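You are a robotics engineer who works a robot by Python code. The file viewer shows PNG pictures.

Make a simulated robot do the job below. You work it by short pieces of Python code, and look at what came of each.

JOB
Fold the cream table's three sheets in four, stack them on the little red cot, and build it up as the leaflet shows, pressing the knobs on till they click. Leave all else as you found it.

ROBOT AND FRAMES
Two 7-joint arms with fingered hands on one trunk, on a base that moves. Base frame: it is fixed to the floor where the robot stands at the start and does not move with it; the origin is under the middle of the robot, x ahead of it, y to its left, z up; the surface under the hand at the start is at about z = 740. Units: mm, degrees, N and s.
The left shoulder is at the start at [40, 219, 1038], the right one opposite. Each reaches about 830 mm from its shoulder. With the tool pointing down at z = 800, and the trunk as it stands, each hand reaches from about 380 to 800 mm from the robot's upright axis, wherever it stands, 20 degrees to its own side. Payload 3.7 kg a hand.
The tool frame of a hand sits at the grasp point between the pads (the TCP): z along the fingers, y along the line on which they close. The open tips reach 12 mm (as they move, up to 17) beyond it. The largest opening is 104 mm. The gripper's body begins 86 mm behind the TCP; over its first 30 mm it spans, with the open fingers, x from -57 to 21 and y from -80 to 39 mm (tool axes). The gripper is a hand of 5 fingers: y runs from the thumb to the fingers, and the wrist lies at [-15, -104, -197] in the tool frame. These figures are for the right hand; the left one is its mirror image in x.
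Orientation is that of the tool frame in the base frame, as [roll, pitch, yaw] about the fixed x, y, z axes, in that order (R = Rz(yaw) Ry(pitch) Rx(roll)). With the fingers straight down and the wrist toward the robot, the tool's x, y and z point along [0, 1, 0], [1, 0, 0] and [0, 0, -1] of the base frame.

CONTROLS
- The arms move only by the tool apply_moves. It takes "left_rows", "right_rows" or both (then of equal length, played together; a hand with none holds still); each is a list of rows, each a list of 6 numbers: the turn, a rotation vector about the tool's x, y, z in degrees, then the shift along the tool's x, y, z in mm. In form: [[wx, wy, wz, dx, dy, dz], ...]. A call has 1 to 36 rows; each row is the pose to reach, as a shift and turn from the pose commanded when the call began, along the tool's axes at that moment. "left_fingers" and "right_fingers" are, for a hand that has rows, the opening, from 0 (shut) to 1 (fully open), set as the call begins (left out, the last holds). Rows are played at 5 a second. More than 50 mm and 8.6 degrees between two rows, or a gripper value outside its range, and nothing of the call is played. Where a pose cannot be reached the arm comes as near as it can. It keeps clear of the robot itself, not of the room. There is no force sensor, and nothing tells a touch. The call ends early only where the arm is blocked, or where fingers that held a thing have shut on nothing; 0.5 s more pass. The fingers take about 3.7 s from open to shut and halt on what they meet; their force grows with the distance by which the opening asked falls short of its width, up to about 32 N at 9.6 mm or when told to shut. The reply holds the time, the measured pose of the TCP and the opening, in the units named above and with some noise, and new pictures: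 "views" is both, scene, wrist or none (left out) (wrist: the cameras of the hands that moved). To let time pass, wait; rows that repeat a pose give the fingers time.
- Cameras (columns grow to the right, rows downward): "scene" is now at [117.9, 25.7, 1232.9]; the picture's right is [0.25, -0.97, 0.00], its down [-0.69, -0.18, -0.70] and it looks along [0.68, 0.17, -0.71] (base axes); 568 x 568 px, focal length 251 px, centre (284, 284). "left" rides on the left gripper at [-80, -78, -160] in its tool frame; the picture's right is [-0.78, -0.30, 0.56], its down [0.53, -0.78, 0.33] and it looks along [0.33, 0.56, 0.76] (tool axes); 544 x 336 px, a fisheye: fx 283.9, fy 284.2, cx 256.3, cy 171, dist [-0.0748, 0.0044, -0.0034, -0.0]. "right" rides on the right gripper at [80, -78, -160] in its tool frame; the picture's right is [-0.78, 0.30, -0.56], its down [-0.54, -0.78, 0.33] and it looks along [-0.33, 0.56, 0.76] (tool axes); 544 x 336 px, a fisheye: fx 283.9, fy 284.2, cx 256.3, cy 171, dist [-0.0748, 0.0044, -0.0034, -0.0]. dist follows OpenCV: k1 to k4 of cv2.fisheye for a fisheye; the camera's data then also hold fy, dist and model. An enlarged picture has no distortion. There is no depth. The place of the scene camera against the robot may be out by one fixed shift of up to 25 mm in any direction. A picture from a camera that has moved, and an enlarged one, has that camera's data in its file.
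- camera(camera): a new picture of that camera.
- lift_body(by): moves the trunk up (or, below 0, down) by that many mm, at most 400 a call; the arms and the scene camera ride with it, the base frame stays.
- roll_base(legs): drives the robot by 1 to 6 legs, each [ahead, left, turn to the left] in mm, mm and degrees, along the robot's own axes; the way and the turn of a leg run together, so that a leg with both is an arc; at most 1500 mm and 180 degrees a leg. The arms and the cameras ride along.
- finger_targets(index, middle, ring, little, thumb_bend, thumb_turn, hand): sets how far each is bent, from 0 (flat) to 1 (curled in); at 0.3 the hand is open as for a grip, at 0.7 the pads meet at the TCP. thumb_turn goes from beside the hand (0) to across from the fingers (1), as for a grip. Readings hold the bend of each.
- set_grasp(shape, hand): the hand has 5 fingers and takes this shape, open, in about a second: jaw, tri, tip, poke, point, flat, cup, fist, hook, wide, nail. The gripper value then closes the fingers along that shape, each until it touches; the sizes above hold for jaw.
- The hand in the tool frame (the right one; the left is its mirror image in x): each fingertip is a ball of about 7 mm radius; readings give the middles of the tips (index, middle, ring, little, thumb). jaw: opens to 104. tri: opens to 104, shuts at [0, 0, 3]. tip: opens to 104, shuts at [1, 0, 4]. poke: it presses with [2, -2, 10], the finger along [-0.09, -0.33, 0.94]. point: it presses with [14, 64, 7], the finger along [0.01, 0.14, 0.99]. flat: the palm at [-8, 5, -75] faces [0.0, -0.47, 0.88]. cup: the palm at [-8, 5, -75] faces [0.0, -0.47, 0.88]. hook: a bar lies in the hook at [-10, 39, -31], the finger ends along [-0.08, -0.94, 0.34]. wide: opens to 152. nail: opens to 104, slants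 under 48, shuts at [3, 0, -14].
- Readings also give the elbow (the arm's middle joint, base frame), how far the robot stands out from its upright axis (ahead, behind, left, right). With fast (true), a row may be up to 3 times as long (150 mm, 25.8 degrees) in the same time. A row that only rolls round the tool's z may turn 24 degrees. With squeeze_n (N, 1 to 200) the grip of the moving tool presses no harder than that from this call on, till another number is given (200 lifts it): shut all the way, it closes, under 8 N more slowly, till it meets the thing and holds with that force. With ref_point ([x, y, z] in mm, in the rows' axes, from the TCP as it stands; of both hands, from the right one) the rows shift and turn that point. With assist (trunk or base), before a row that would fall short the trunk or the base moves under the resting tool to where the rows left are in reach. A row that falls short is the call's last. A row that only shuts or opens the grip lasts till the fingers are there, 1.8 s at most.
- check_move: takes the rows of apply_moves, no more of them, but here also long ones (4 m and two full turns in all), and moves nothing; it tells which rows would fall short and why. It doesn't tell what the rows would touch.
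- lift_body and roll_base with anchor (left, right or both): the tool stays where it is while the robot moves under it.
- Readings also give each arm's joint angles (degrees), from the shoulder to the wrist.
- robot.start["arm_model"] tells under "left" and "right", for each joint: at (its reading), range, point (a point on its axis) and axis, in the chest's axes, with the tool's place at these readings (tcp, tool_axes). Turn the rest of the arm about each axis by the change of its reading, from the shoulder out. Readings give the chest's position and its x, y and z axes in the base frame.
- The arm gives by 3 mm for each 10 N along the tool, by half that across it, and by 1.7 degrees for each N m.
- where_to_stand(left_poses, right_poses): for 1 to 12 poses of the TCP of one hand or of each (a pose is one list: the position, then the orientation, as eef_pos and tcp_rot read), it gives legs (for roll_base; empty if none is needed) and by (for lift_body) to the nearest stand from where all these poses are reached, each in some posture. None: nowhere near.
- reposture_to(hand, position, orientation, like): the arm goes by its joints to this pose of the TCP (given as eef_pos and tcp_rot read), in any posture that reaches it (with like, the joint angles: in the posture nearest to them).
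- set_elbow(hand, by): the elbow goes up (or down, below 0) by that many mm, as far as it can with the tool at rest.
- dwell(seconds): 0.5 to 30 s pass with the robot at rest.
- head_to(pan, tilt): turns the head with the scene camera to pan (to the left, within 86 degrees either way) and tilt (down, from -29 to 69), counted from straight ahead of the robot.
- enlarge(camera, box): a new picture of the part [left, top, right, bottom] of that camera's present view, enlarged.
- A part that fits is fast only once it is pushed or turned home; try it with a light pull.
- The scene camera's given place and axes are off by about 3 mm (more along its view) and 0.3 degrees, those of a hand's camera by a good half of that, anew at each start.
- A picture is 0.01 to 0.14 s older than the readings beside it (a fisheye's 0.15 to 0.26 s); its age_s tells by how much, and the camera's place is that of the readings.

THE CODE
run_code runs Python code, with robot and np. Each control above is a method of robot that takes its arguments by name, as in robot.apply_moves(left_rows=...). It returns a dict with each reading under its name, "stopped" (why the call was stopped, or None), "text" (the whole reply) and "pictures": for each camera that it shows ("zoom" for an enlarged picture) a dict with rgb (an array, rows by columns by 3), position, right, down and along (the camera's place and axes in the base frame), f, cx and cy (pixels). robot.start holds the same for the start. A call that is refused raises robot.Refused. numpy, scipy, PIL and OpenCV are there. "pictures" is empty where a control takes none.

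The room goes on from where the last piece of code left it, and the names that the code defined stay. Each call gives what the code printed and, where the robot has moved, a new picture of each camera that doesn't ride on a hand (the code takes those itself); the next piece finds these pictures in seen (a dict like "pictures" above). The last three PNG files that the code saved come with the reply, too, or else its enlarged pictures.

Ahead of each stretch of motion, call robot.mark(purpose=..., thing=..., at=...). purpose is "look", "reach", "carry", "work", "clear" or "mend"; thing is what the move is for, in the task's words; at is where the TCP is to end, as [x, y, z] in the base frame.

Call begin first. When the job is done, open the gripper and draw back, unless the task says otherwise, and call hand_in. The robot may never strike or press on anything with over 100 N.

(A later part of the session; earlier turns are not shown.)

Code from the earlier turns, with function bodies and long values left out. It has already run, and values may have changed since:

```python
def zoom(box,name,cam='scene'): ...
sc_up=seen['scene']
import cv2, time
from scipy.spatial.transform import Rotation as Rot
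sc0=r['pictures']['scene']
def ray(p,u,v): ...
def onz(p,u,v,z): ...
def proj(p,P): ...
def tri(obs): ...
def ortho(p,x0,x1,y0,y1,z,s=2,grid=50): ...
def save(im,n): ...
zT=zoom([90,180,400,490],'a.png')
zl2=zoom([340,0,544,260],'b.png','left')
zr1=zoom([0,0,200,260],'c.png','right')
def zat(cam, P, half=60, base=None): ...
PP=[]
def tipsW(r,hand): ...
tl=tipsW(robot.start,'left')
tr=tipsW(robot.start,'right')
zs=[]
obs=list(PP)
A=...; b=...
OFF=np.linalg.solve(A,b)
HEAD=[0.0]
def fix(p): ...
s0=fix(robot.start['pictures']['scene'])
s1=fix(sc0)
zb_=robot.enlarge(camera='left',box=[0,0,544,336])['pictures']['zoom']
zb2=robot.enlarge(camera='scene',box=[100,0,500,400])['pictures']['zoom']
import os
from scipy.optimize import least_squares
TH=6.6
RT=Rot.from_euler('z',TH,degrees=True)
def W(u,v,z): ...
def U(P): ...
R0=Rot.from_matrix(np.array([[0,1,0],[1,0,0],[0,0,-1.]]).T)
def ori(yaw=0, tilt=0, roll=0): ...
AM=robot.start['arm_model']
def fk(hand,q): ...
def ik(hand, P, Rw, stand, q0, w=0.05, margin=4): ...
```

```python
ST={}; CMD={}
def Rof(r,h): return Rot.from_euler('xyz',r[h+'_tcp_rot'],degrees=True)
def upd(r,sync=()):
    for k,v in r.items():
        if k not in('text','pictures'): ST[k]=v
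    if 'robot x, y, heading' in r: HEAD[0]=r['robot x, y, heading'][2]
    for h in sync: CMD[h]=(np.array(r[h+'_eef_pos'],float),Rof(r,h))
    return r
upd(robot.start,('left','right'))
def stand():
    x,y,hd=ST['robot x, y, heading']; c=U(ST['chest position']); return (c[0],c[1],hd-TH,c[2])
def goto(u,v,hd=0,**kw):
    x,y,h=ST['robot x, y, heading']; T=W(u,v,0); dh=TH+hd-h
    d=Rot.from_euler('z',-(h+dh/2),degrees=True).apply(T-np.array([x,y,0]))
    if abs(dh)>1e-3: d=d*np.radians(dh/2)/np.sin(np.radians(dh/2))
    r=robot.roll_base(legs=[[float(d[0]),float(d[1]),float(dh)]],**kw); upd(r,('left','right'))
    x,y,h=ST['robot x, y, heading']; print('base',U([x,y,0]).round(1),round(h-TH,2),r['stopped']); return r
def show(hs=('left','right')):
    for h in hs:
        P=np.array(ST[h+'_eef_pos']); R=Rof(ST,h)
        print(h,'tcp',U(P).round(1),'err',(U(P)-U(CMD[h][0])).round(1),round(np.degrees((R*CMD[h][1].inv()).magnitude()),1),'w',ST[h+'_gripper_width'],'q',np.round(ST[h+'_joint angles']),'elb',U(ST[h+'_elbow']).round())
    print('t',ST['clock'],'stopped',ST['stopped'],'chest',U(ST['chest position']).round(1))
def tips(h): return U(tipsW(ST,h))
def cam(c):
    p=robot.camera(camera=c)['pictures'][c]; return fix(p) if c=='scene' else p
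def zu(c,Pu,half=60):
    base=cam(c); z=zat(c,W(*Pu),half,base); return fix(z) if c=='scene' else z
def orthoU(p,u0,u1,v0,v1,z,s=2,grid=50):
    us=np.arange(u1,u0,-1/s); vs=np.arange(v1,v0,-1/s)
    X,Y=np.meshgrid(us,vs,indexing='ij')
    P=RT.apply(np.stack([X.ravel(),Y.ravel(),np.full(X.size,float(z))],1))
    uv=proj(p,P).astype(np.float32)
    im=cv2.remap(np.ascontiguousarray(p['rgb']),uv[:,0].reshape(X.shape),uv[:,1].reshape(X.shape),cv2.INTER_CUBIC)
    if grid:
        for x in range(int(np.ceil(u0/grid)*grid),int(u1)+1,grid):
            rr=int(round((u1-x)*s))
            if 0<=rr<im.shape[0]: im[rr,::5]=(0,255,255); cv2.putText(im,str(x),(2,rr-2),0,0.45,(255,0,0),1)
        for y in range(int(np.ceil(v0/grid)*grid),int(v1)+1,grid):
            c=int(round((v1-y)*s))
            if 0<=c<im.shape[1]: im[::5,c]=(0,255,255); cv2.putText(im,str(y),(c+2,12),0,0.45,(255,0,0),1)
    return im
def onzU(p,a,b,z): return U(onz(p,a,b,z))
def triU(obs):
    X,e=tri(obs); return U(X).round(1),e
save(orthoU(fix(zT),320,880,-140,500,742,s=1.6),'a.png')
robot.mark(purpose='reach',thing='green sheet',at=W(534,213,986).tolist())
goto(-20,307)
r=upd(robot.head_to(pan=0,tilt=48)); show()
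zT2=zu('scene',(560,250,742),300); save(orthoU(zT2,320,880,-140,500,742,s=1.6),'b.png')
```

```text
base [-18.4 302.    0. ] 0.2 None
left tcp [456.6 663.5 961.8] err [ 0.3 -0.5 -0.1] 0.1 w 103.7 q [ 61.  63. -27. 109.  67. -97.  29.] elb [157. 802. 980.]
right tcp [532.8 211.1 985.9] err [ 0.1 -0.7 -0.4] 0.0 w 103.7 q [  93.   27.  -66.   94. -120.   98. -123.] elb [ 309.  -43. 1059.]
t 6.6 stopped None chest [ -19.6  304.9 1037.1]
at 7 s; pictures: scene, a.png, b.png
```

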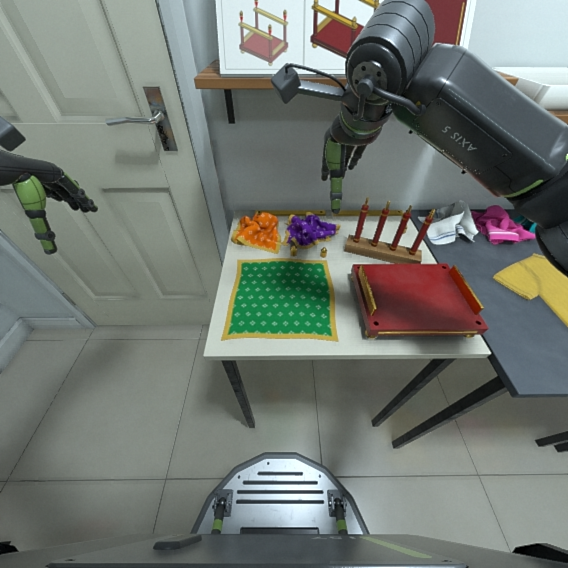

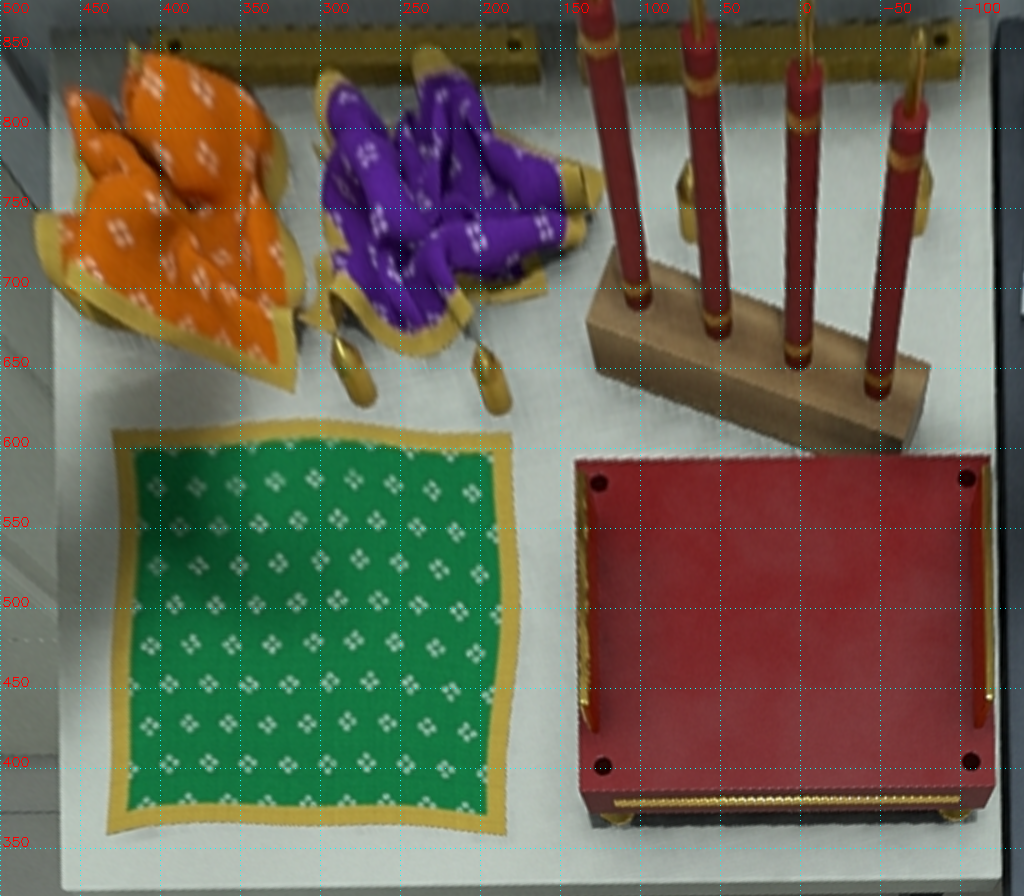

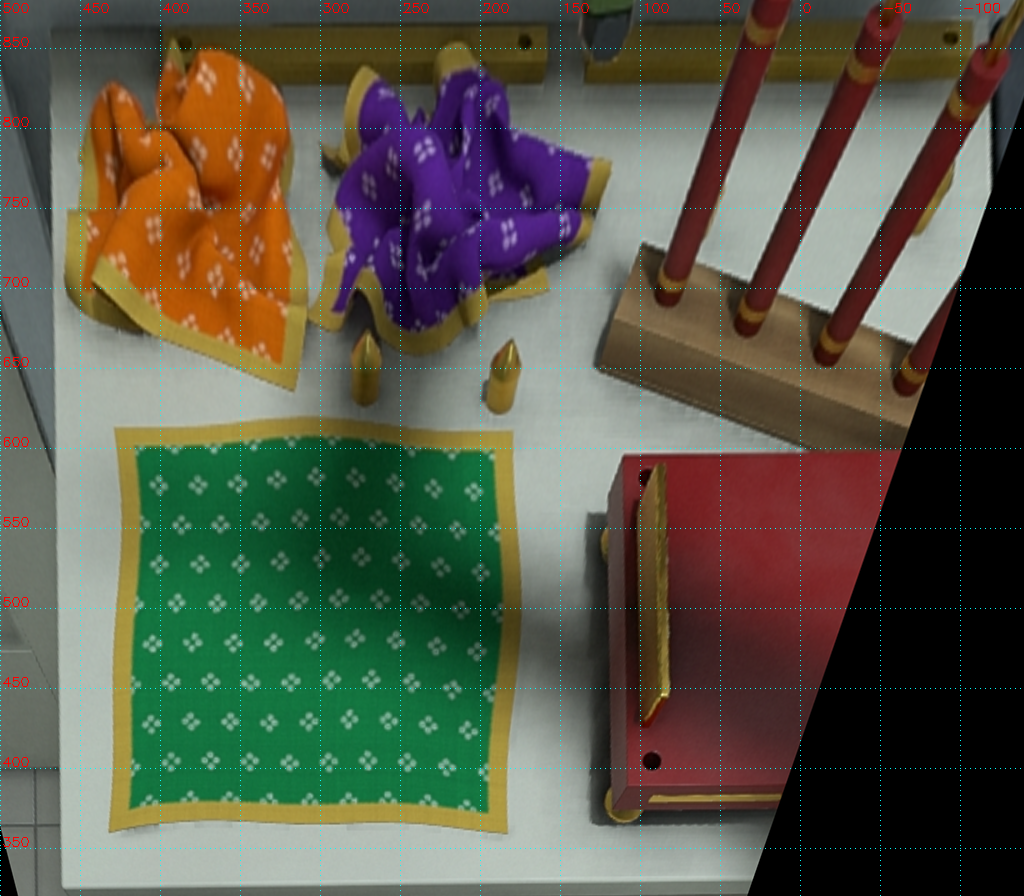

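```python
from scipy.interpolate import PchipInterpolator, CubicSpline
def plan(wps,v=40,w=7.5,n=None,ease=(1,1),smooth='pchip'):
    # wps: {hand:[(posU,Rot),...]} -> {hand:[(posW,Rot)...]} one per row
    hs=list(wps); K=len(wps[hs[0]]); P={};Q={}
    for h in hs:
        p0,r0=CMD[h]; P[h]=np.array([p0]+[W(*p) for p,_ in wps[h]])
        rs=[r0]
        for _,r in wps[h]: rs.append(rs[-1] if r is None else r)
        Q[h]=np.array([(r0.inv()*r).as_rotvec() for r in rs])
    d=np.array([max(max(np.linalg.norm(P[h][k+1]-P[h][k])/v,np.degrees(np.linalg.norm(Q[h][k+1]-Q[h][k]))/w) for h in hs) for k in range(K)])
    d=np.maximum(d,0.05); s=np.r_[0,np.cumsum(d)]
    F=PchipInterpolator if smooth=='pchip' else (lambda a,b:CubicSpline(a,b,bc_type='natural'))
    fp={h:F(s,P[h]) for h in hs}; fq={h:F(s,Q[h]) for h in hs}
    ss=np.linspace(0,s[-1],600); L=np.zeros(599)
    for h in hs:
        L=np.maximum(L,np.linalg.norm(np.diff(fp[h](ss),axis=0),axis=1)/v)
        rr=Rot.from_rotvec(fq[h](ss)); L=np.maximum(L,np.degrees((rr[:-1].inv()*rr[1:]).magnitude())/w)
    L=np.r_[0,np.cumsum(L+1e-9)]
    N=n or 1
    while True:
        k=np.arange(N); sp=np.ones(N)
        if ease[0]: sp=np.minimum(sp,(k+.7)/2.5)
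        if ease[1]: sp=np.minimum(sp,(N-1-k+.6)/3)
        if n or sp.sum()>=L[-1]: break
        N+=1
    t=np.interp(np.cumsum(sp)/sp.sum()*L[-1],L,ss)
    return {h:[(fp[h](x),CMD[h][1]*Rot.from_rotvec(fq[h](x))) for x in t] for h in hs}
def rows_of(h,seq):
    p0,r0=CMD[h]
    return [[float(x) for x in np.r_[np.degrees((r0.inv()*r).as_rotvec()),r0.inv().apply(p-p0)]] for p,r in seq]
def check(seqs):
    r=robot.check_move(**{h+'_rows':rows_of(h,s[:36]) for h,s in seqs.items()}); print(r['text']); return r
def play(seqs,f=None,quiet=False,**kw):
    N=len(next(iter(seqs.values()))); r=None
    for a in range(0,N,36):
        args={h+'_rows':rows_of(h,s[a:a+36]) for h,s in seqs.items()}
        if f is not None and a==0:
            for h in seqs:
                x=f.get(h) if isinstance(f,dict) else f
                if x is not None: args[h+'_fingers']=float(np.clip(x/104,0,1))
        r=robot.apply_moves(**args,**kw); upd(r)
        for h,s in seqs.items(): CMD[h]=s[a:a+36][-1]
        bad=[h for h in seqs if np.linalg.norm(np.array(r[h+'_eef_pos'])-CMD[h][0])>12]
        if r['stopped'] or bad:
            print('STOPPED',r['stopped'],bad); print(r['text']); show(tuple(seqs)); upd(r,tuple(seqs)); raise RuntimeError('stopped')
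    if not quiet: show(tuple(seqs))
    return r
def mv(left=None,right=None,f=None,v=40,w=7.5,n=None,ease=(1,1),smooth='pchip',dry=False,quiet=False,**kw):
    wps={h:x for h,x in (('left',left),('right',right)) if x is not None}
    seqs=plan(wps,v,w,n,ease,smooth)
    if dry: print(len(next(iter(seqs.values()))),'rows'); return check(seqs)
    return play(seqs,f,quiet,**kw)
def here(h): return U(CMD[h][0])
def mark(p,t,at): robot.mark(purpose=p,thing=t,at=[float(x) for x in W(*at)])
L=[((486,405,782),ori())]; R_=[((485,198,782),ori())]
mv(L,R_,dry=True)
```

```text
11 rows
every row is in reach
left fingertips at the last pose, as now bent (base frame): [[494.0, 457.0, 780.0], [493.0, 474.0, 779.0], [492.0, 491.0, 783.0], [487.0, 506.0, 802.0], [377.0, 450.0, 781.0]]
right fingertips at the last pose, as now bent (base frame): [[515.0, 264.0, 780.0], [518.0, 247.0, 779.0], [520.0, 230.0, 783.0], [520.0, 215.0, 802.0], [400.0, 244.0, 781.0]]
at 7 s; pictures: scene
```

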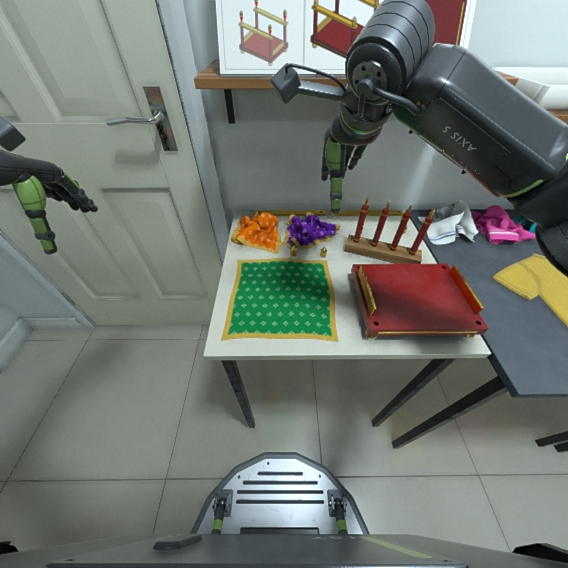

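```python
pr=cam('right'); print(U(pr['position']))
zc=zu('scene',U(pr['position'])+[0,-30,0],80); im=zc['rgb'].copy()
for d in range(-40,41,10):
    q=proj(zc,W(*(U(pr['position'])+[0,d,0])))[0]; cv2.circle(im,(int(q[0]),int(q[1])),2 if d else 4,(255,0,0),-1)
save(im,'a.png')
zo_s=zu('scene',(740,380,755),85); zp_s=zu('scene',(740,215,755),85)
save(np.hstack([zo_s['rgb'],zp_s['rgb']]),'b.png')
zo_r=zu('right',(740,380,755),85); zp_r=zu('right',(740,215,755),100)
save(np.hstack([zo_r['rgb'],zp_r['rgb']]),'c.png')
```

```text
[ 454.79035846  291.25792668 1145.        ]
at 7 s; pictures: a.png, b.png, c.png
```

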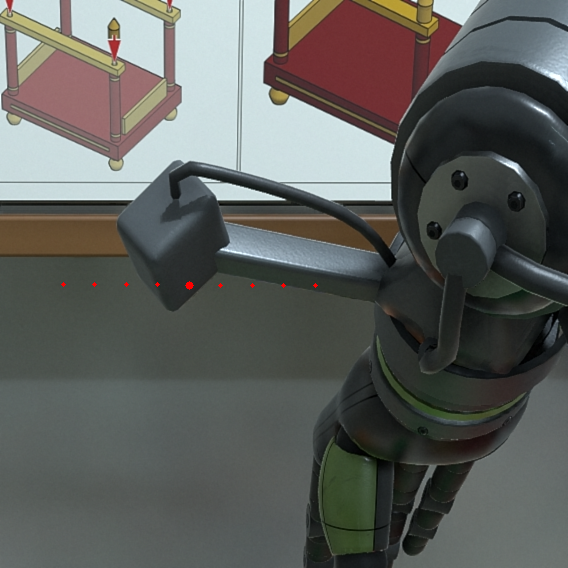

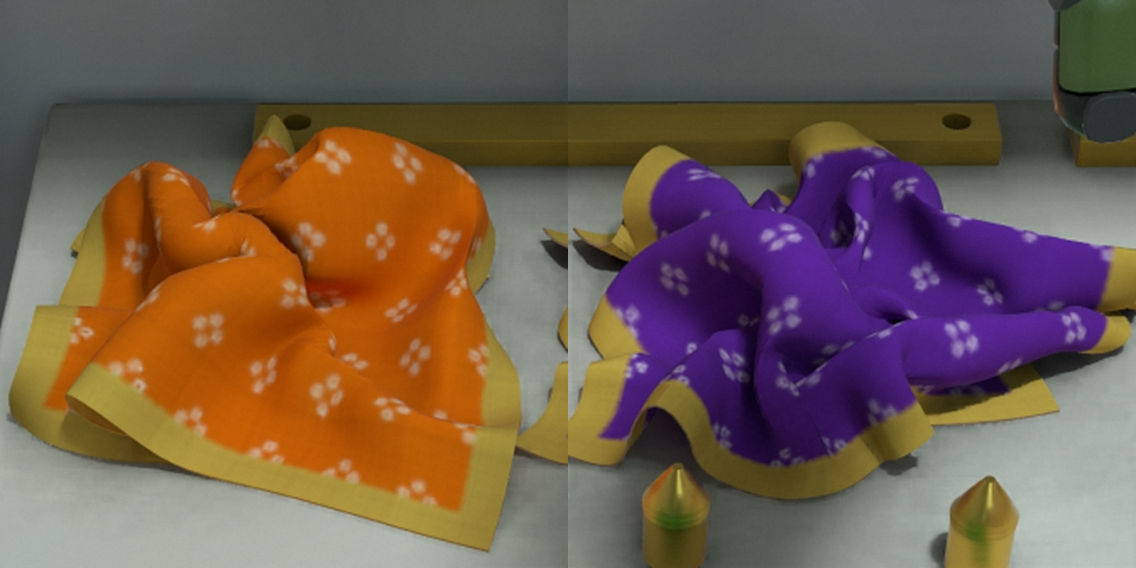

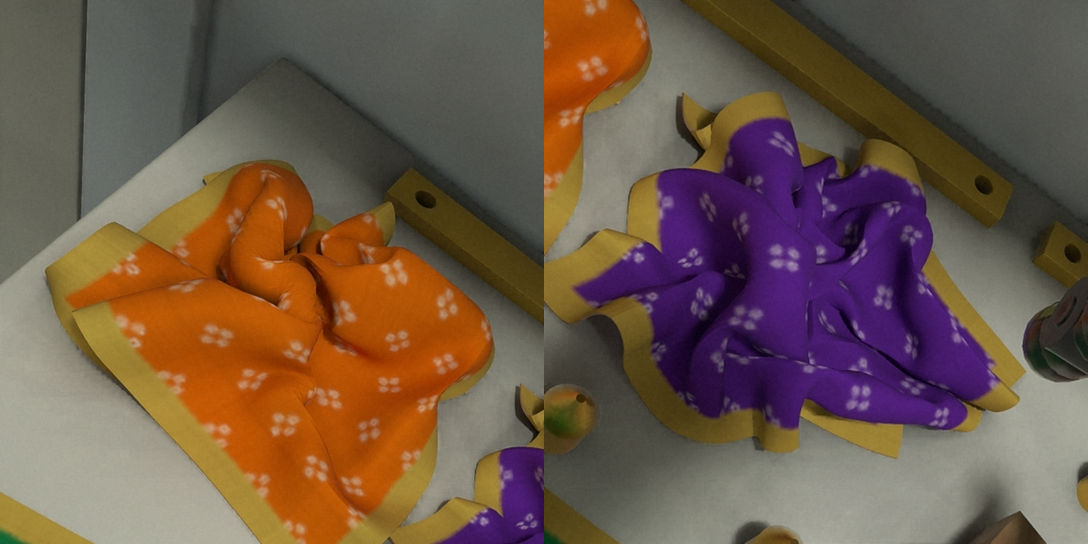

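```python
oL=ori(0,0,-4); oR=ori(0,0,4)
mark('reach','green sheet',(486,405,775))
r=mv([((486,405,775),oL)],[((485,198,775),oR)],f=44)
for h in('left','right'): print(ST[h+'_fingertips'],ST[h+'_bend']); print(tips(h).round(1))
pl=cam('left');pr=cam('right')
zl=zu('left',(486,405,755),60); zr=zu('right',(485,198,755),60)
save(np.hstack([pl['rgb'],pr['rgb']]),'a.png')
def ann(p,h):
    im=p['rgb'].copy()
    for q in proj(p,tipsW(ST,h)): cv2.circle(im,(int(round(q[0])),int(round(q[1]))),3,(255,0,0),-1)
    return im
save(np.hstack([ann(zl,'left'),ann(zr,'right')]),'b.png')
save(np.hstack([orthoU(p,340,640,150,460,742.5,s=1.7) for p in (zu('left',(486,330,742),170),zu('right',(486,280,742),170))]),'c.png')
```

```text
left tcp [485.2 404.1 776.8] err [-0.8 -0.9  1.8] 0.1 w 44.2 q [ 50.  30. -53. 112.  30. -91.  58.] elb [243. 670. 867.]
right tcp [484.3 196.1 775.9] err [-0.7 -1.9  0.9] 0.2 w 44.2 q [  68.   39.  -75.  112. -140.   81. -108.] elb [ 260. -100.  944.]
t 10.0 stopped None chest [ -19.9  303.4 1036.5]
[[-6.1, 29.4, 3.3], [10.7, 28.9, 4.4], [26.9, 29.8, -0.3], [42.2, 32.4, -11.2], [0.4, -29.6, 3.1]] [0.53, 0.53, 0.53, 0.53, 0.53, 1.0]
[[514.6 397.8 774. ]
 [514.1 414.5 771.7]
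 [515.  431.  775.3]
 [517.5 447.  785.1]
 [455.6 404.3 773.6]]
[[5.7, 29.4, 3.9], [-10.4, 29.0, 4.4], [-27.0, 30.2, -0.6], [-41.8, 32.4, -11.9], [0.8, -30.0, 2.9]] [0.53, 0.53, 0.53, 0.53, 0.52, 1.0]
[[513.6 202.2 772.4]
 [513.3 186.2 770.8]
 [514.5 169.3 774.7]
 [516.8 153.7 784.9]
 [454.2 197.  773.1]]
at 10 s; pictures: scene, a.png, b.png, c.png
```

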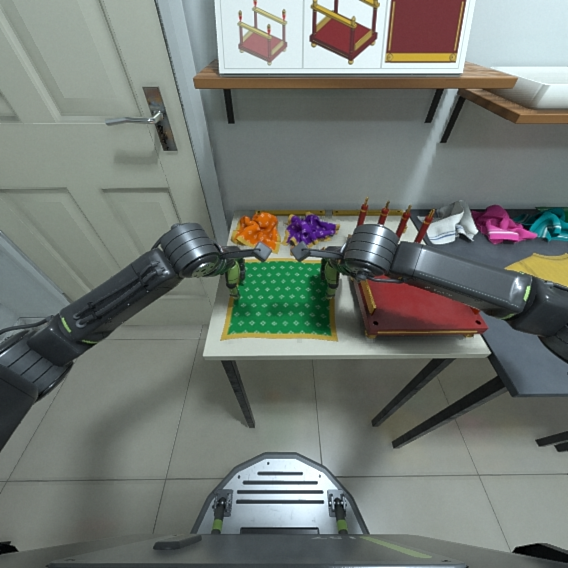

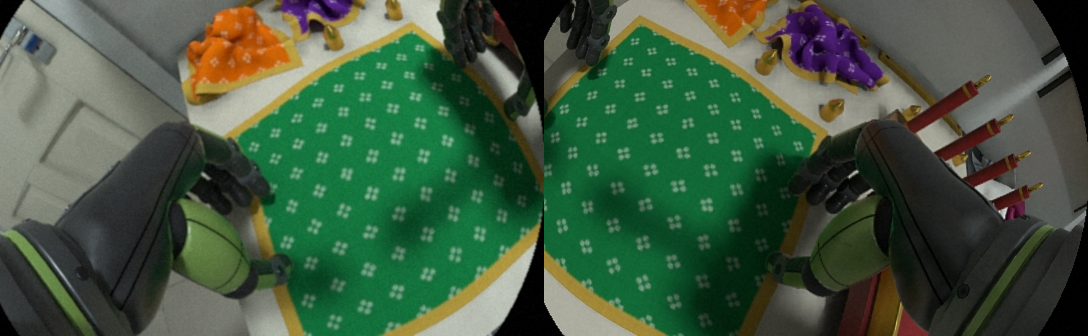

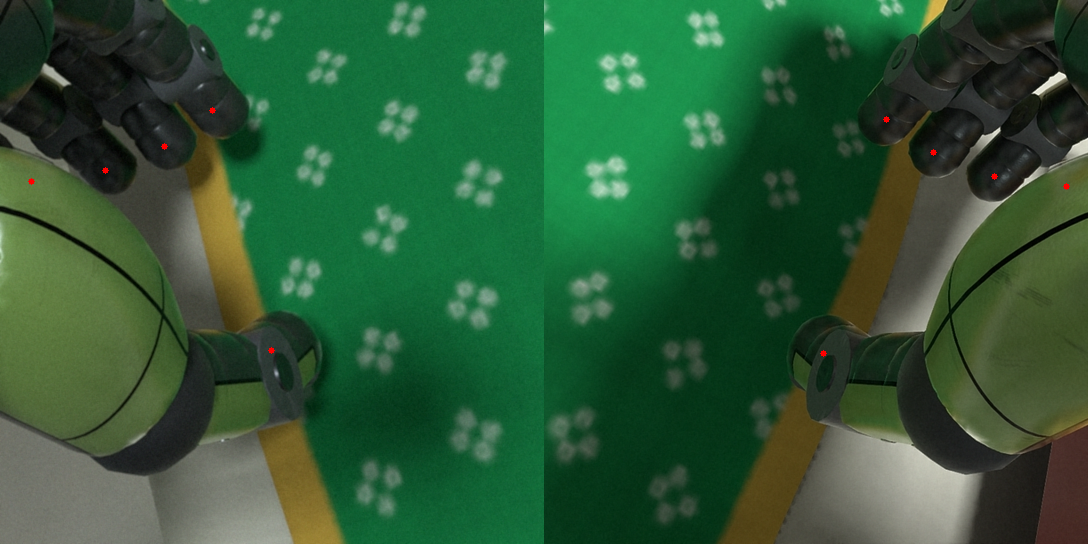

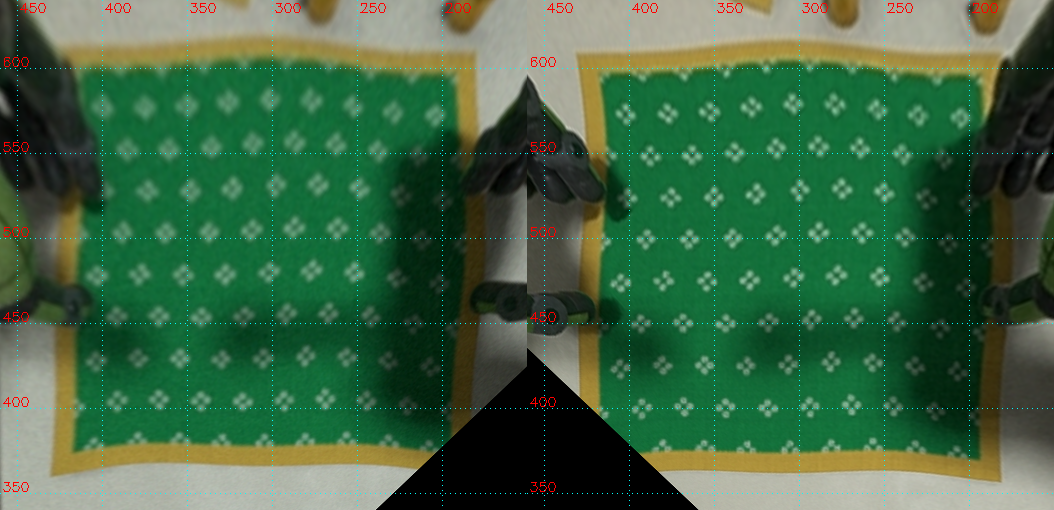

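```python
zl=zu('left',(486,310,742),90); zr=zu('right',(486,310,742),90); zs_=zu('scene',(486,310,742),90)
def g(p,z): 
    im=orthoU(p,430,540,255,365,z,s=3,grid=0)[:,:,0].astype(np.float32); im=im-cv2.GaussianBlur(im,(0,0),15); return im
def shift(a,b,m=36):
    t=a[m:-m,m:-m]; c=cv2.matchTemplate(b,t,cv2.TM_CCOEFF_NORMED); _,mx,_,(x,y)=cv2.minMaxLoc(c); return round(-(y-m)/3,1),round(-(x-m)/3,1),round(mx,2)
ref=g(zT2,742)
for z in (738,740,742,744):
    print(z,'L',shift(ref,g(zl,z)),'R',shift(ref,g(zr,z)),'S',shift(ref,g(zs_,z)),'S0',shift(ref,g(fix(zT),z)))
print(U(zl['position']),U(zr['position']),U(zs_['position']),U(zT2['position']))
a=zu('scene',(486,405,770),50); b=zu('scene',(486,198,770),50)
save(np.hstack([ann(a,'left'),ann(b,'right')]),'a.png')
```

```text
738 L (1.3, -2.0, 0.93) R (-1.7, 1.0, 0.85) S (2.7, -0.3, 0.94) S0 (2.7, 3.3, 0.95)
740 L (0.7, -2.0, 0.95) R (-2.3, 0.3, 0.91) S (1.3, -0.3, 0.96) S0 (1.3, 2.0, 0.96)
742 L (0.0, -1.7, 0.95) R (-3.0, 0.0, 0.94) S (-0.3, -0.3, 0.96) S0 (-0.3, 0.7, 0.96)
744 L (-1.0, -1.3, 0.92) R (-3.7, -0.7, 0.94) S (-2.0, -0.3, 0.95) S0 (-1.7, -0.3, 0.96)
[407.97217916 333.82115126 942.8       ] [406.94176272 264.88271321 940.5       ] [  95.20975571  296.03062439 1217.4295687 ] [  95.20647431  297.74234552 1218.0295687 ]
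at 10 s; pictures: a.png
```

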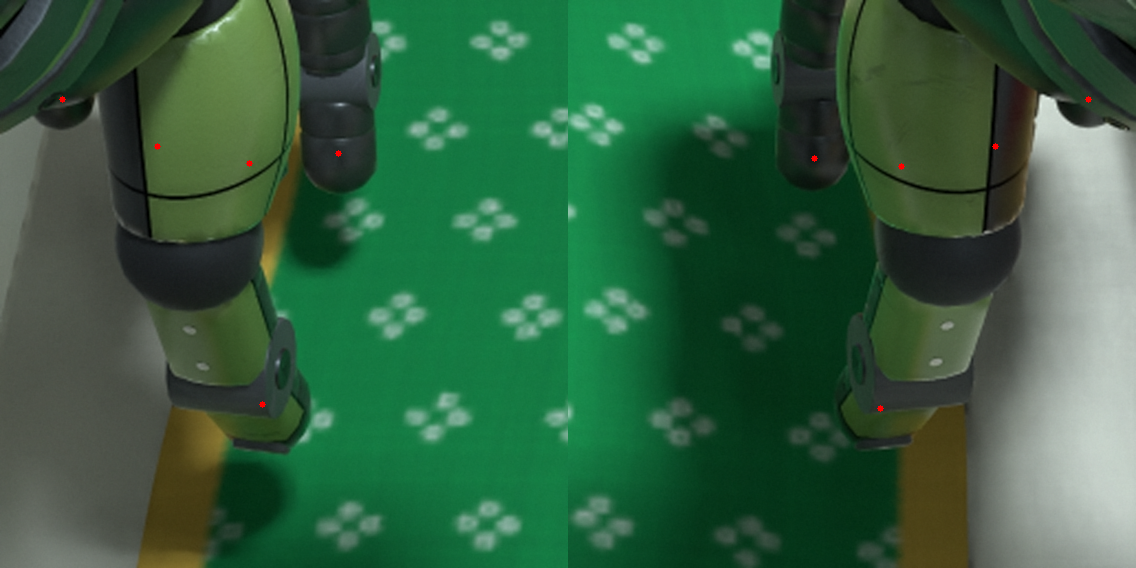

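```python
mark('reach','green sheet',(486,405,751))
r=mv([((486.5,406,750),oL)],[((486.5,199,750.5),oR)],v=12)
for h in('left','right'): print(ST[h+'_fingertips'],ST[h+'_bend']); print(tips(h).round(1))
def look(name='a.png',half=50,dz=0):
    zl=zu('left',here('left')+[0,0,dz],half); zr=zu('right',here('right')+[0,0,dz],half)
    save(np.hstack([zl['rgb'],zr['rgb']]),name); return zl,zr
look()
a=zu('right',here('left'),50); b=zu('left',here('right'),50); 
save(np.hstack([a['rgb'],b['rgb']]),'b.png')
```

```text
left tcp [485.5 405.2 752.3] err [-1.  -0.8  2.3] 0.3 w 44.2 q [ 48.  31. -54. 110.  28. -88.  58.] elb [234. 671. 857.]
right tcp [486.3 197.6 753.9] err [-0.2 -1.4  3.4] 0.4 w 44.4 q [  66.   39.  -77.  111. -142.   78. -107.] elb [259. -97. 934.]
t 11.3 stopped None chest [ -20.3  303.7 1036.5]
[[-6.1, 29.4, 3.3], [10.7, 28.9, 4.4], [26.9, 29.8, -0.3], [42.2, 32.4, -11.2], [0.4, -29.6, 3.1]] [0.53, 0.53, 0.53, 0.53, 0.53, 1.0]
[[514.9 398.9 749.6]
 [514.4 415.6 747.3]
 [515.3 432.1 750.9]
 [517.8 448.1 760.7]
 [455.9 405.4 749. ]]
[[5.7, 29.4, 3.9], [-11.1, 29.2, 3.0], [-27.0, 30.2, -0.6], [-41.8, 32.4, -11.9], [0.8, -30.0, 2.9]] [0.53, 0.54, 0.53, 0.53, 0.52, 1.0]
[[515.7 203.7 750.6]
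 [515.6 186.8 750.3]
 [516.6 170.7 752.8]
 [518.8 155.2 763.1]
 [456.3 198.5 750.9]]
at 11 s; pictures: scene, a.png, b.png
```

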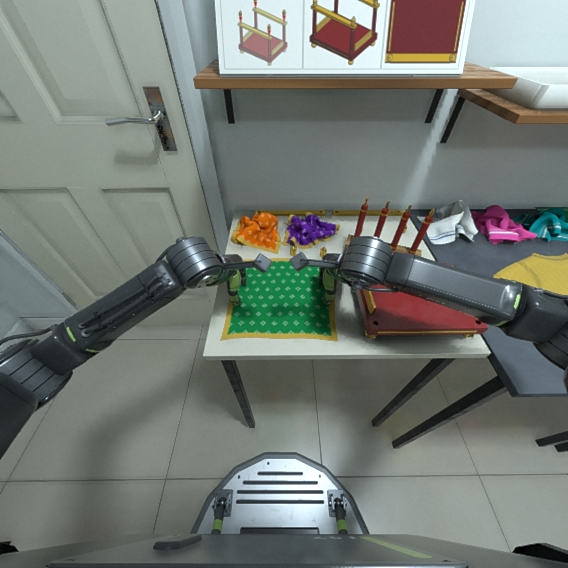

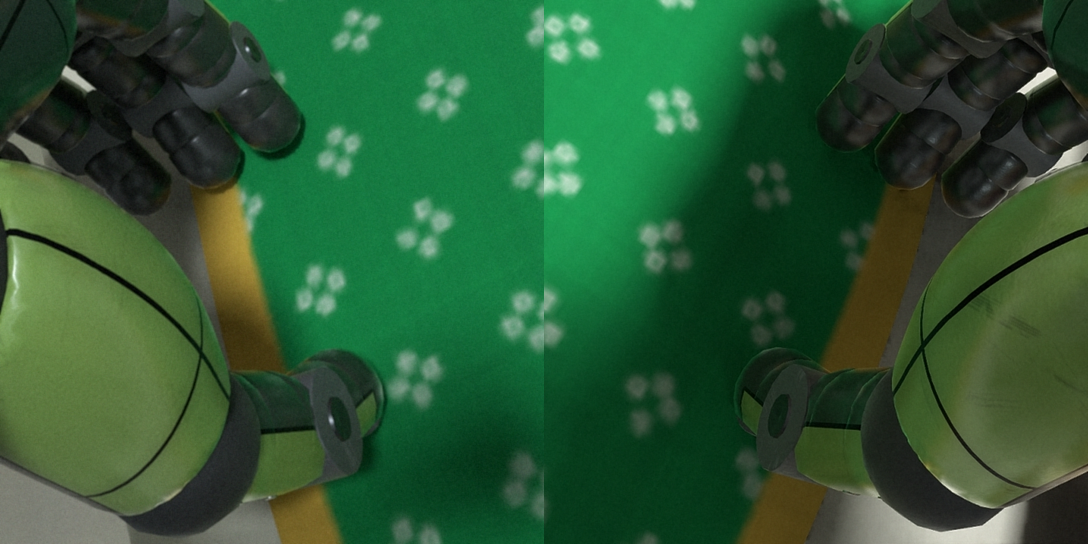

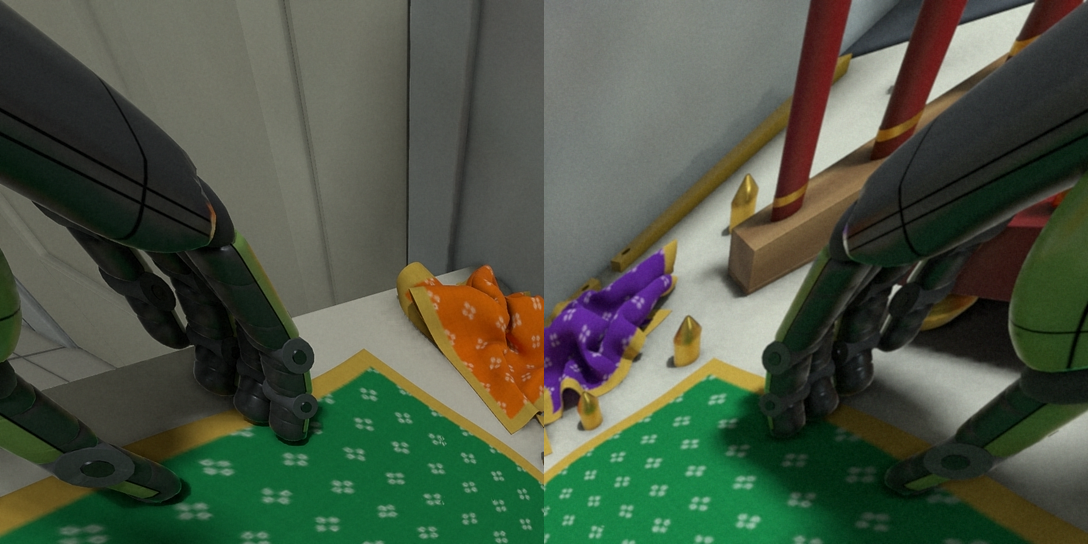

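```python
mark('reach','green sheet',(486,405,750))
r=mv([((486.5,406,746.8),oL)],[((486,199,751),oR)],n=1)
print(tips('left').round(1),ST['left_bend'])
r=mv([((486.5,406,746.8),oL)],[((486,199,751),oR)],n=1,f=0)
for h in('left','right'): print(ST[h+'_fingertips'],ST[h+'_bend']); print(tips(h).round(1))
look()
a=zu('right',here('left'),60); b=zu('left',here('right'),60); 
save(np.hstack([a['rgb'],b['rgb']]),'b.png')
save(orthoU(zu('scene',(486,305,742),170),320,680,130,480,742.5,s=2),'c.png')
```

```text
left tcp [486.2 405.2 752.1] err [-0.3 -0.8  5.3] 0.4 w 44.4 q [ 48.  31. -54. 110.  28. -88.  58.] elb [234. 671. 857.]
right tcp [486.2 197.6 753.9] err [ 0.2 -1.4  2.9] 0.4 w 44.4 q [  66.   39.  -77.  110. -142.   78. -107.] elb [259. -97. 934.]
t 11.7 stopped None chest [ -20.9  303.7 1036.6]
[[515.6 398.9 749.4]
 [515.3 415.6 748.9]
 [516.  432.1 750.7]
 [518.5 448.1 760.6]
 [456.6 405.4 748.8]] [0.53, 0.54, 0.53, 0.53, 0.53, 1.0]
left tcp [486.  404.4 751.9] err [-0.5 -1.6  5.1] 0.4 w 0.0 q [ 48.  31. -54. 110.  28. -88.  58.] elb [234. 671. 856.]
right tcp [484.9 198.3 753.6] err [-1.1 -0.7  2.6] 0.2 w 0.0 q [  66.   39.  -77.  111. -142.   78. -107.] elb [259. -97. 934.]
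t 14.6 stopped None chest [ -20.9  303.8 1036.5]
[[-7.5, 4.0, 5.2], [6.5, 2.5, 3.3], [26.4, -0.5, 0.9], [43.0, 2.2, -11.5], [-0.9, -7.9, 2.5]] [0.69, 0.71, 0.72, 0.72, 0.69, 1.0]
[[490.  396.6 747.3]
 [488.5 410.7 748.1]
 [485.6 430.7 749.1]
 [488.2 448.1 760.2]
 [478.1 403.4 749.4]]
[[5.6, 0.2, 2.9], [-13.4, 0.9, 1.7], [-27.5, -0.2, 1.1], [-42.6, 1.3, -11.7], [-0.8, -0.1, -1.1]] [0.71, 0.72, 0.72, 0.72, 0.71, 1.0]
[[485.1 204.1 751.1]
 [485.9 185.  751. ]
 [484.8 170.9 750.6]
 [486.3 155.  762.3]
 [484.8 197.4 754.6]]
at 15 s; pictures: scene, a.png, b.png, c.png
```

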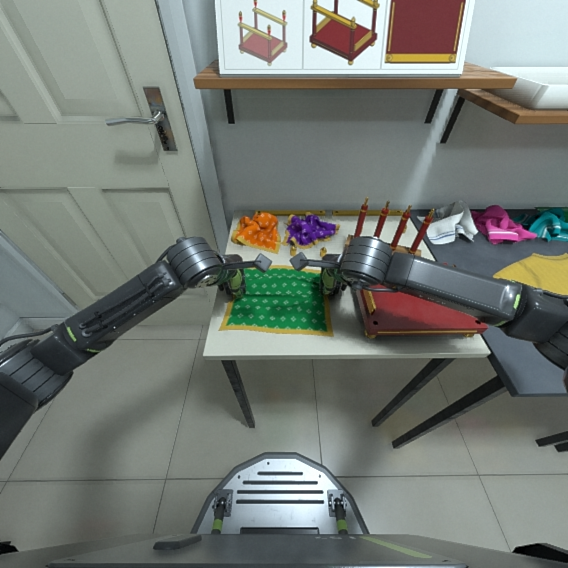

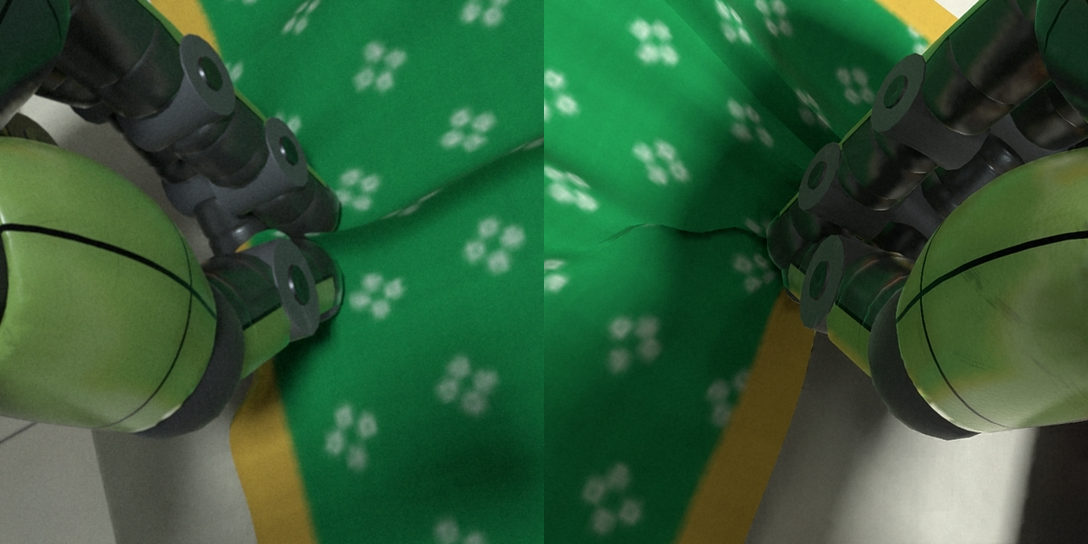

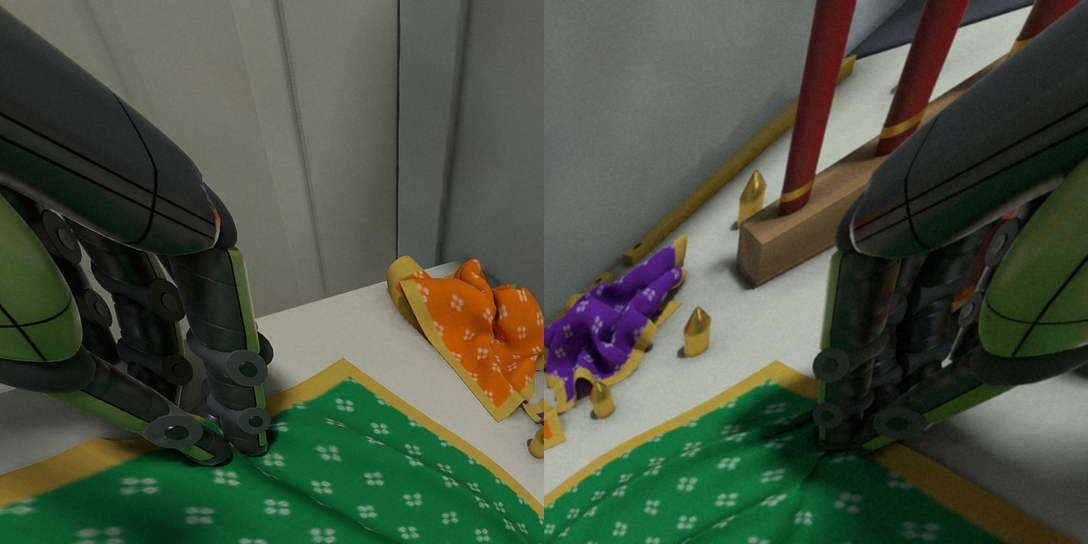

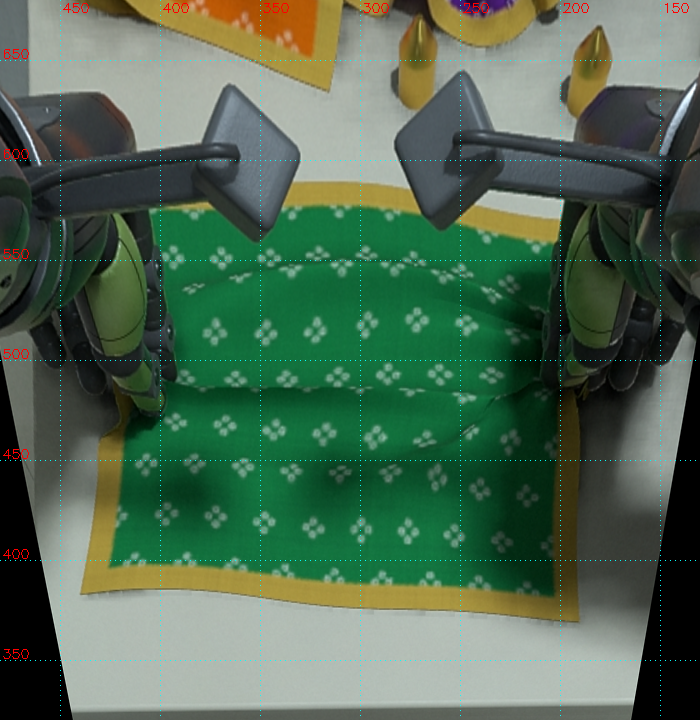

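```python
a=zu('left',(485,198,752),28); b=zu('right',(485,198,752),28); c=zu('scene',(485,198,752),35)
save(np.hstack([a['rgb'],b['rgb'],c['rgb'][:544,:544]]),'a.png')
save(np.hstack([orthoU(p,340,640,150,460,742.5,s=2.2) for p in (zu('left',(486,300,742),170),zu('right',(486,300,742),170))]),'c.png')
```

```text
at 15 s; pictures: a.png, c.png
```

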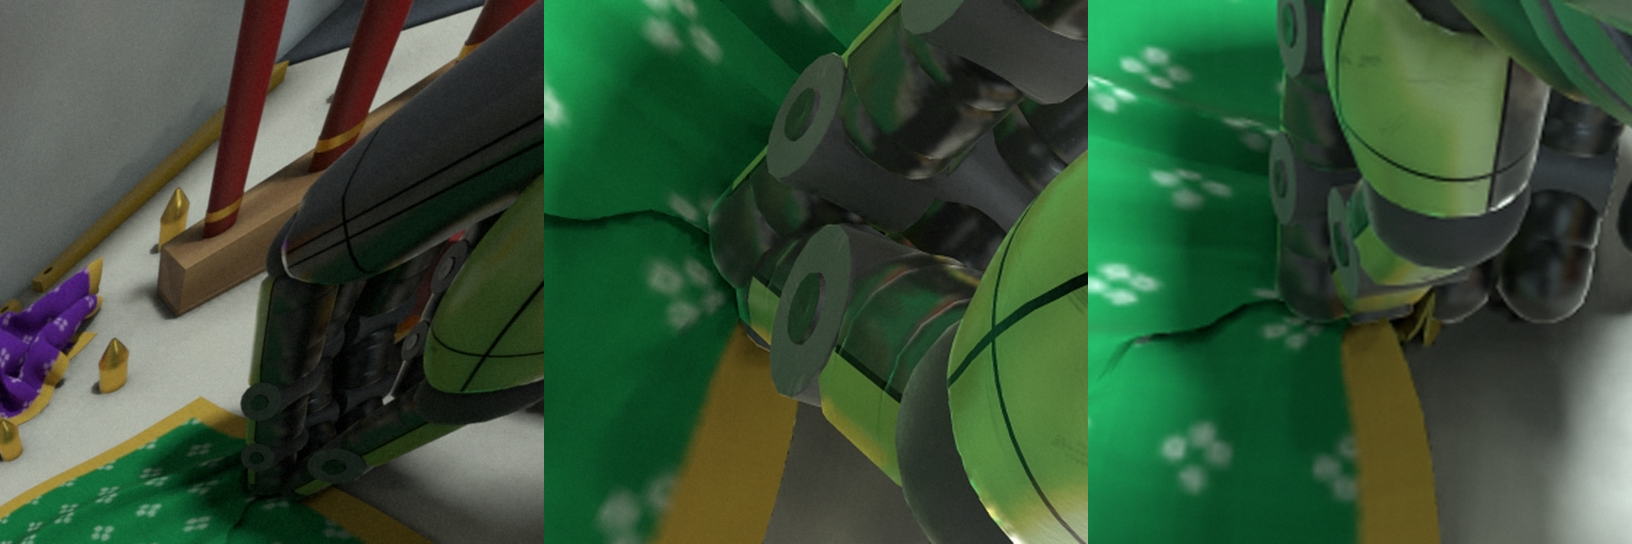

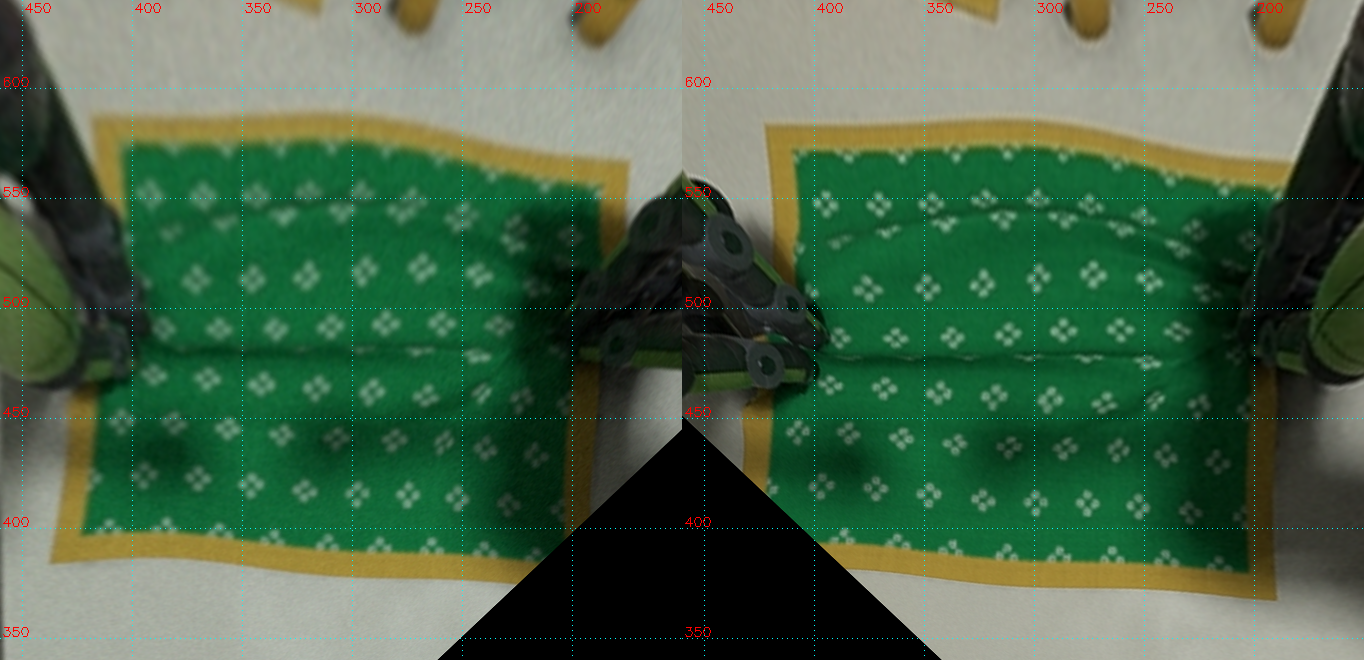

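```python
mark('work','green sheet',(486,405,800))
r=mv([((486,408,800),oL)],[((486,196,800),oR)],v=20)
for h in('left','right'): print(ST[h+'_fingertips'],ST[h+'_bend'])
look(half=60)
a=zu('right',here('left')+[0,-20,-20],90); b=zu('left',here('right')+[0,20,-20],90); 
save(np.hstack([a['rgb'],b['rgb']]),'b.png')
save(zu('scene',(486,305,770),150)['rgb'],'c.png')
```

```text
left tcp [484.9 406.4 801.8] err [-1.1 -1.6  1.8] 0.2 w 0.0 q [ 52.  30. -51. 112.  33. -95.  57.] elb [250. 669. 875.]
right tcp [485.  194.6 800.9] err [-1.  -1.4  0.9] 0.3 w 0.0 q [  71.   39.  -74.  113. -136.   83. -109.] elb [ 264. -101.  957.]
t 16.4 stopped None chest [ -19.5  303.4 1036.6]
[[-7.3, 4.6, 4.8], [6.2, 2.4, 4.2], [26.4, -0.5, 0.9], [43.0, 2.2, -11.5], [-0.9, -7.9, 2.5]] [0.68, 0.71, 0.72, 0.72, 0.7, 1.0]
[[5.6, 0.2, 2.9], [-12.7, 1.2, 2.9], [-27.5, -0.2, 1.1], [-42.6, 1.3, -11.7], [-1.6, -0.1, 0.3]] [0.71, 0.71, 0.72, 0.72, 0.72, 1.0]
at 18 s; pictures: scene, a.png, b.png, c.png
```

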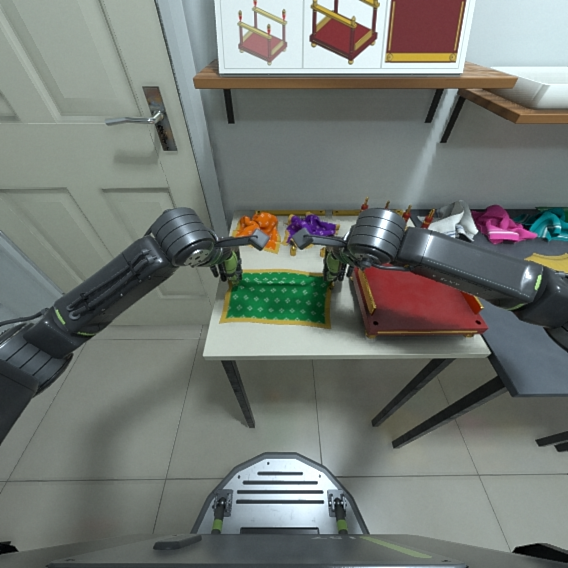

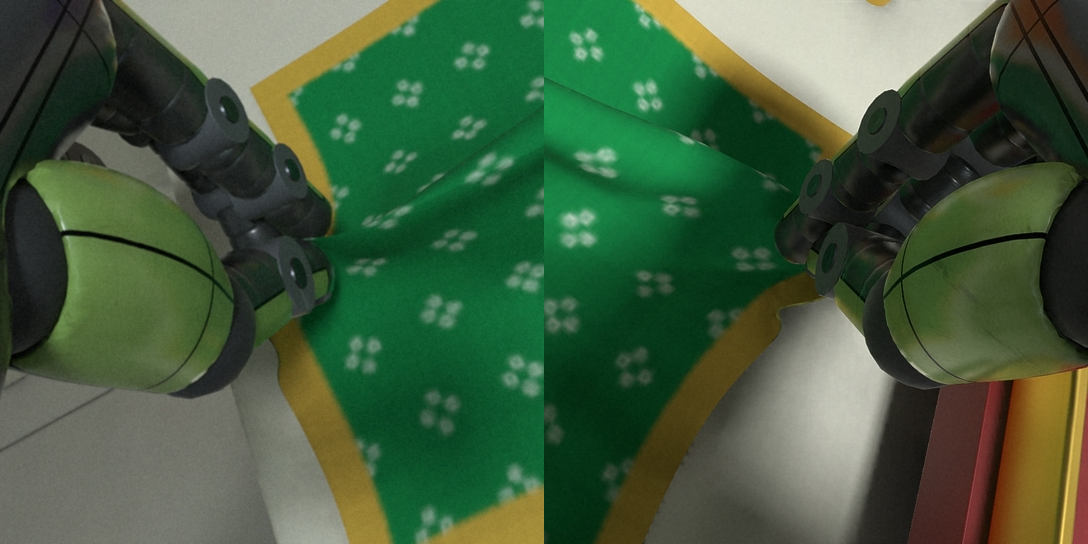

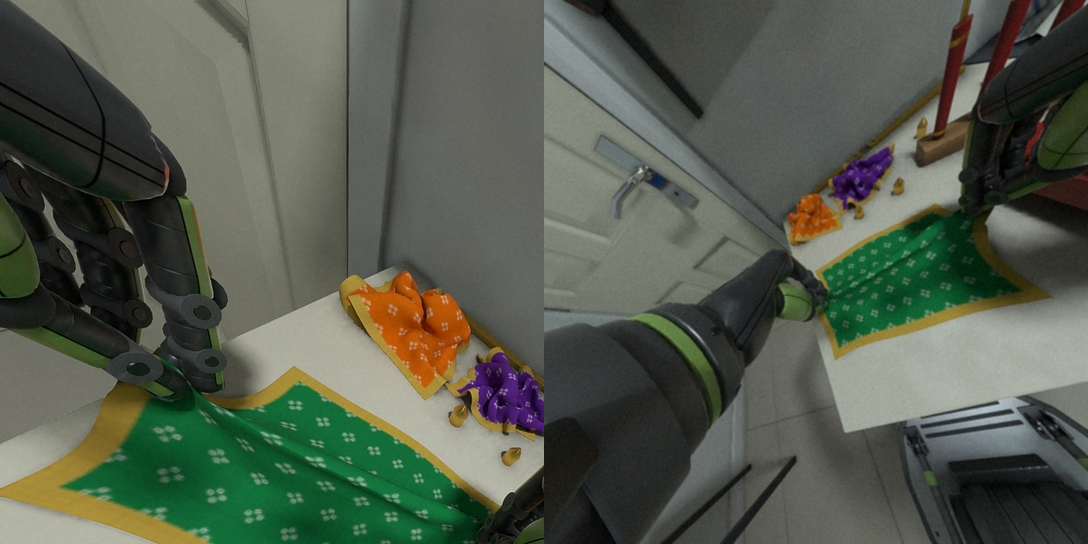

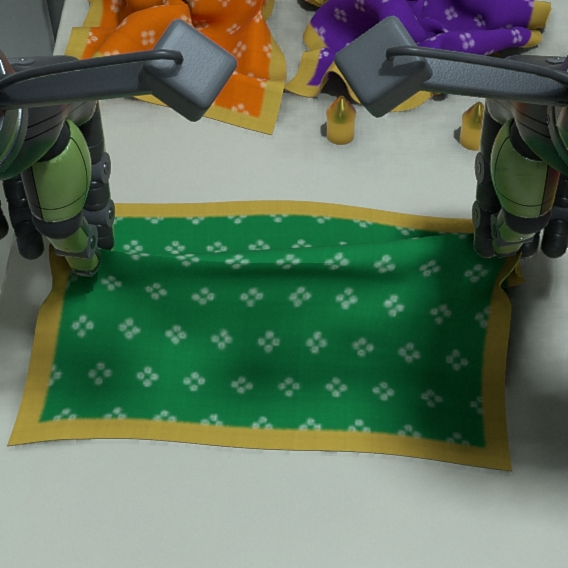

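```python
mark('work','green sheet',(520,410,885))
r=mv([((520,412,885),oL)],[((520,192,885),oR)],v=25)
a=zu('right',here('left')+[0,-20,-70],75); b=zu('left',here('right')+[0,20,-70],75); 
save(np.hstack([a['rgb'],b['rgb']]),'b.png')
c=zu('scene',(520,305,810),150); save(c['rgb'],'c.png')
```

```text
left tcp [519.8 410.4 886.8] err [-0.2 -1.6  1.8] 0.1 w 0.0 q [  64.   26.  -46.  104.   40. -101.   52.] elb [286. 649. 922.]
right tcp [519.1 191.3 885.8] err [-0.9 -0.7  0.8] 0.3 w 0.0 q [  80.   36.  -69.  105. -126.   87. -116.] elb [ 284.  -87. 1000.]
t 20.1 stopped None chest [ -19.1  303.4 1036.6]
at 21 s; pictures: scene, b.png, c.png
```

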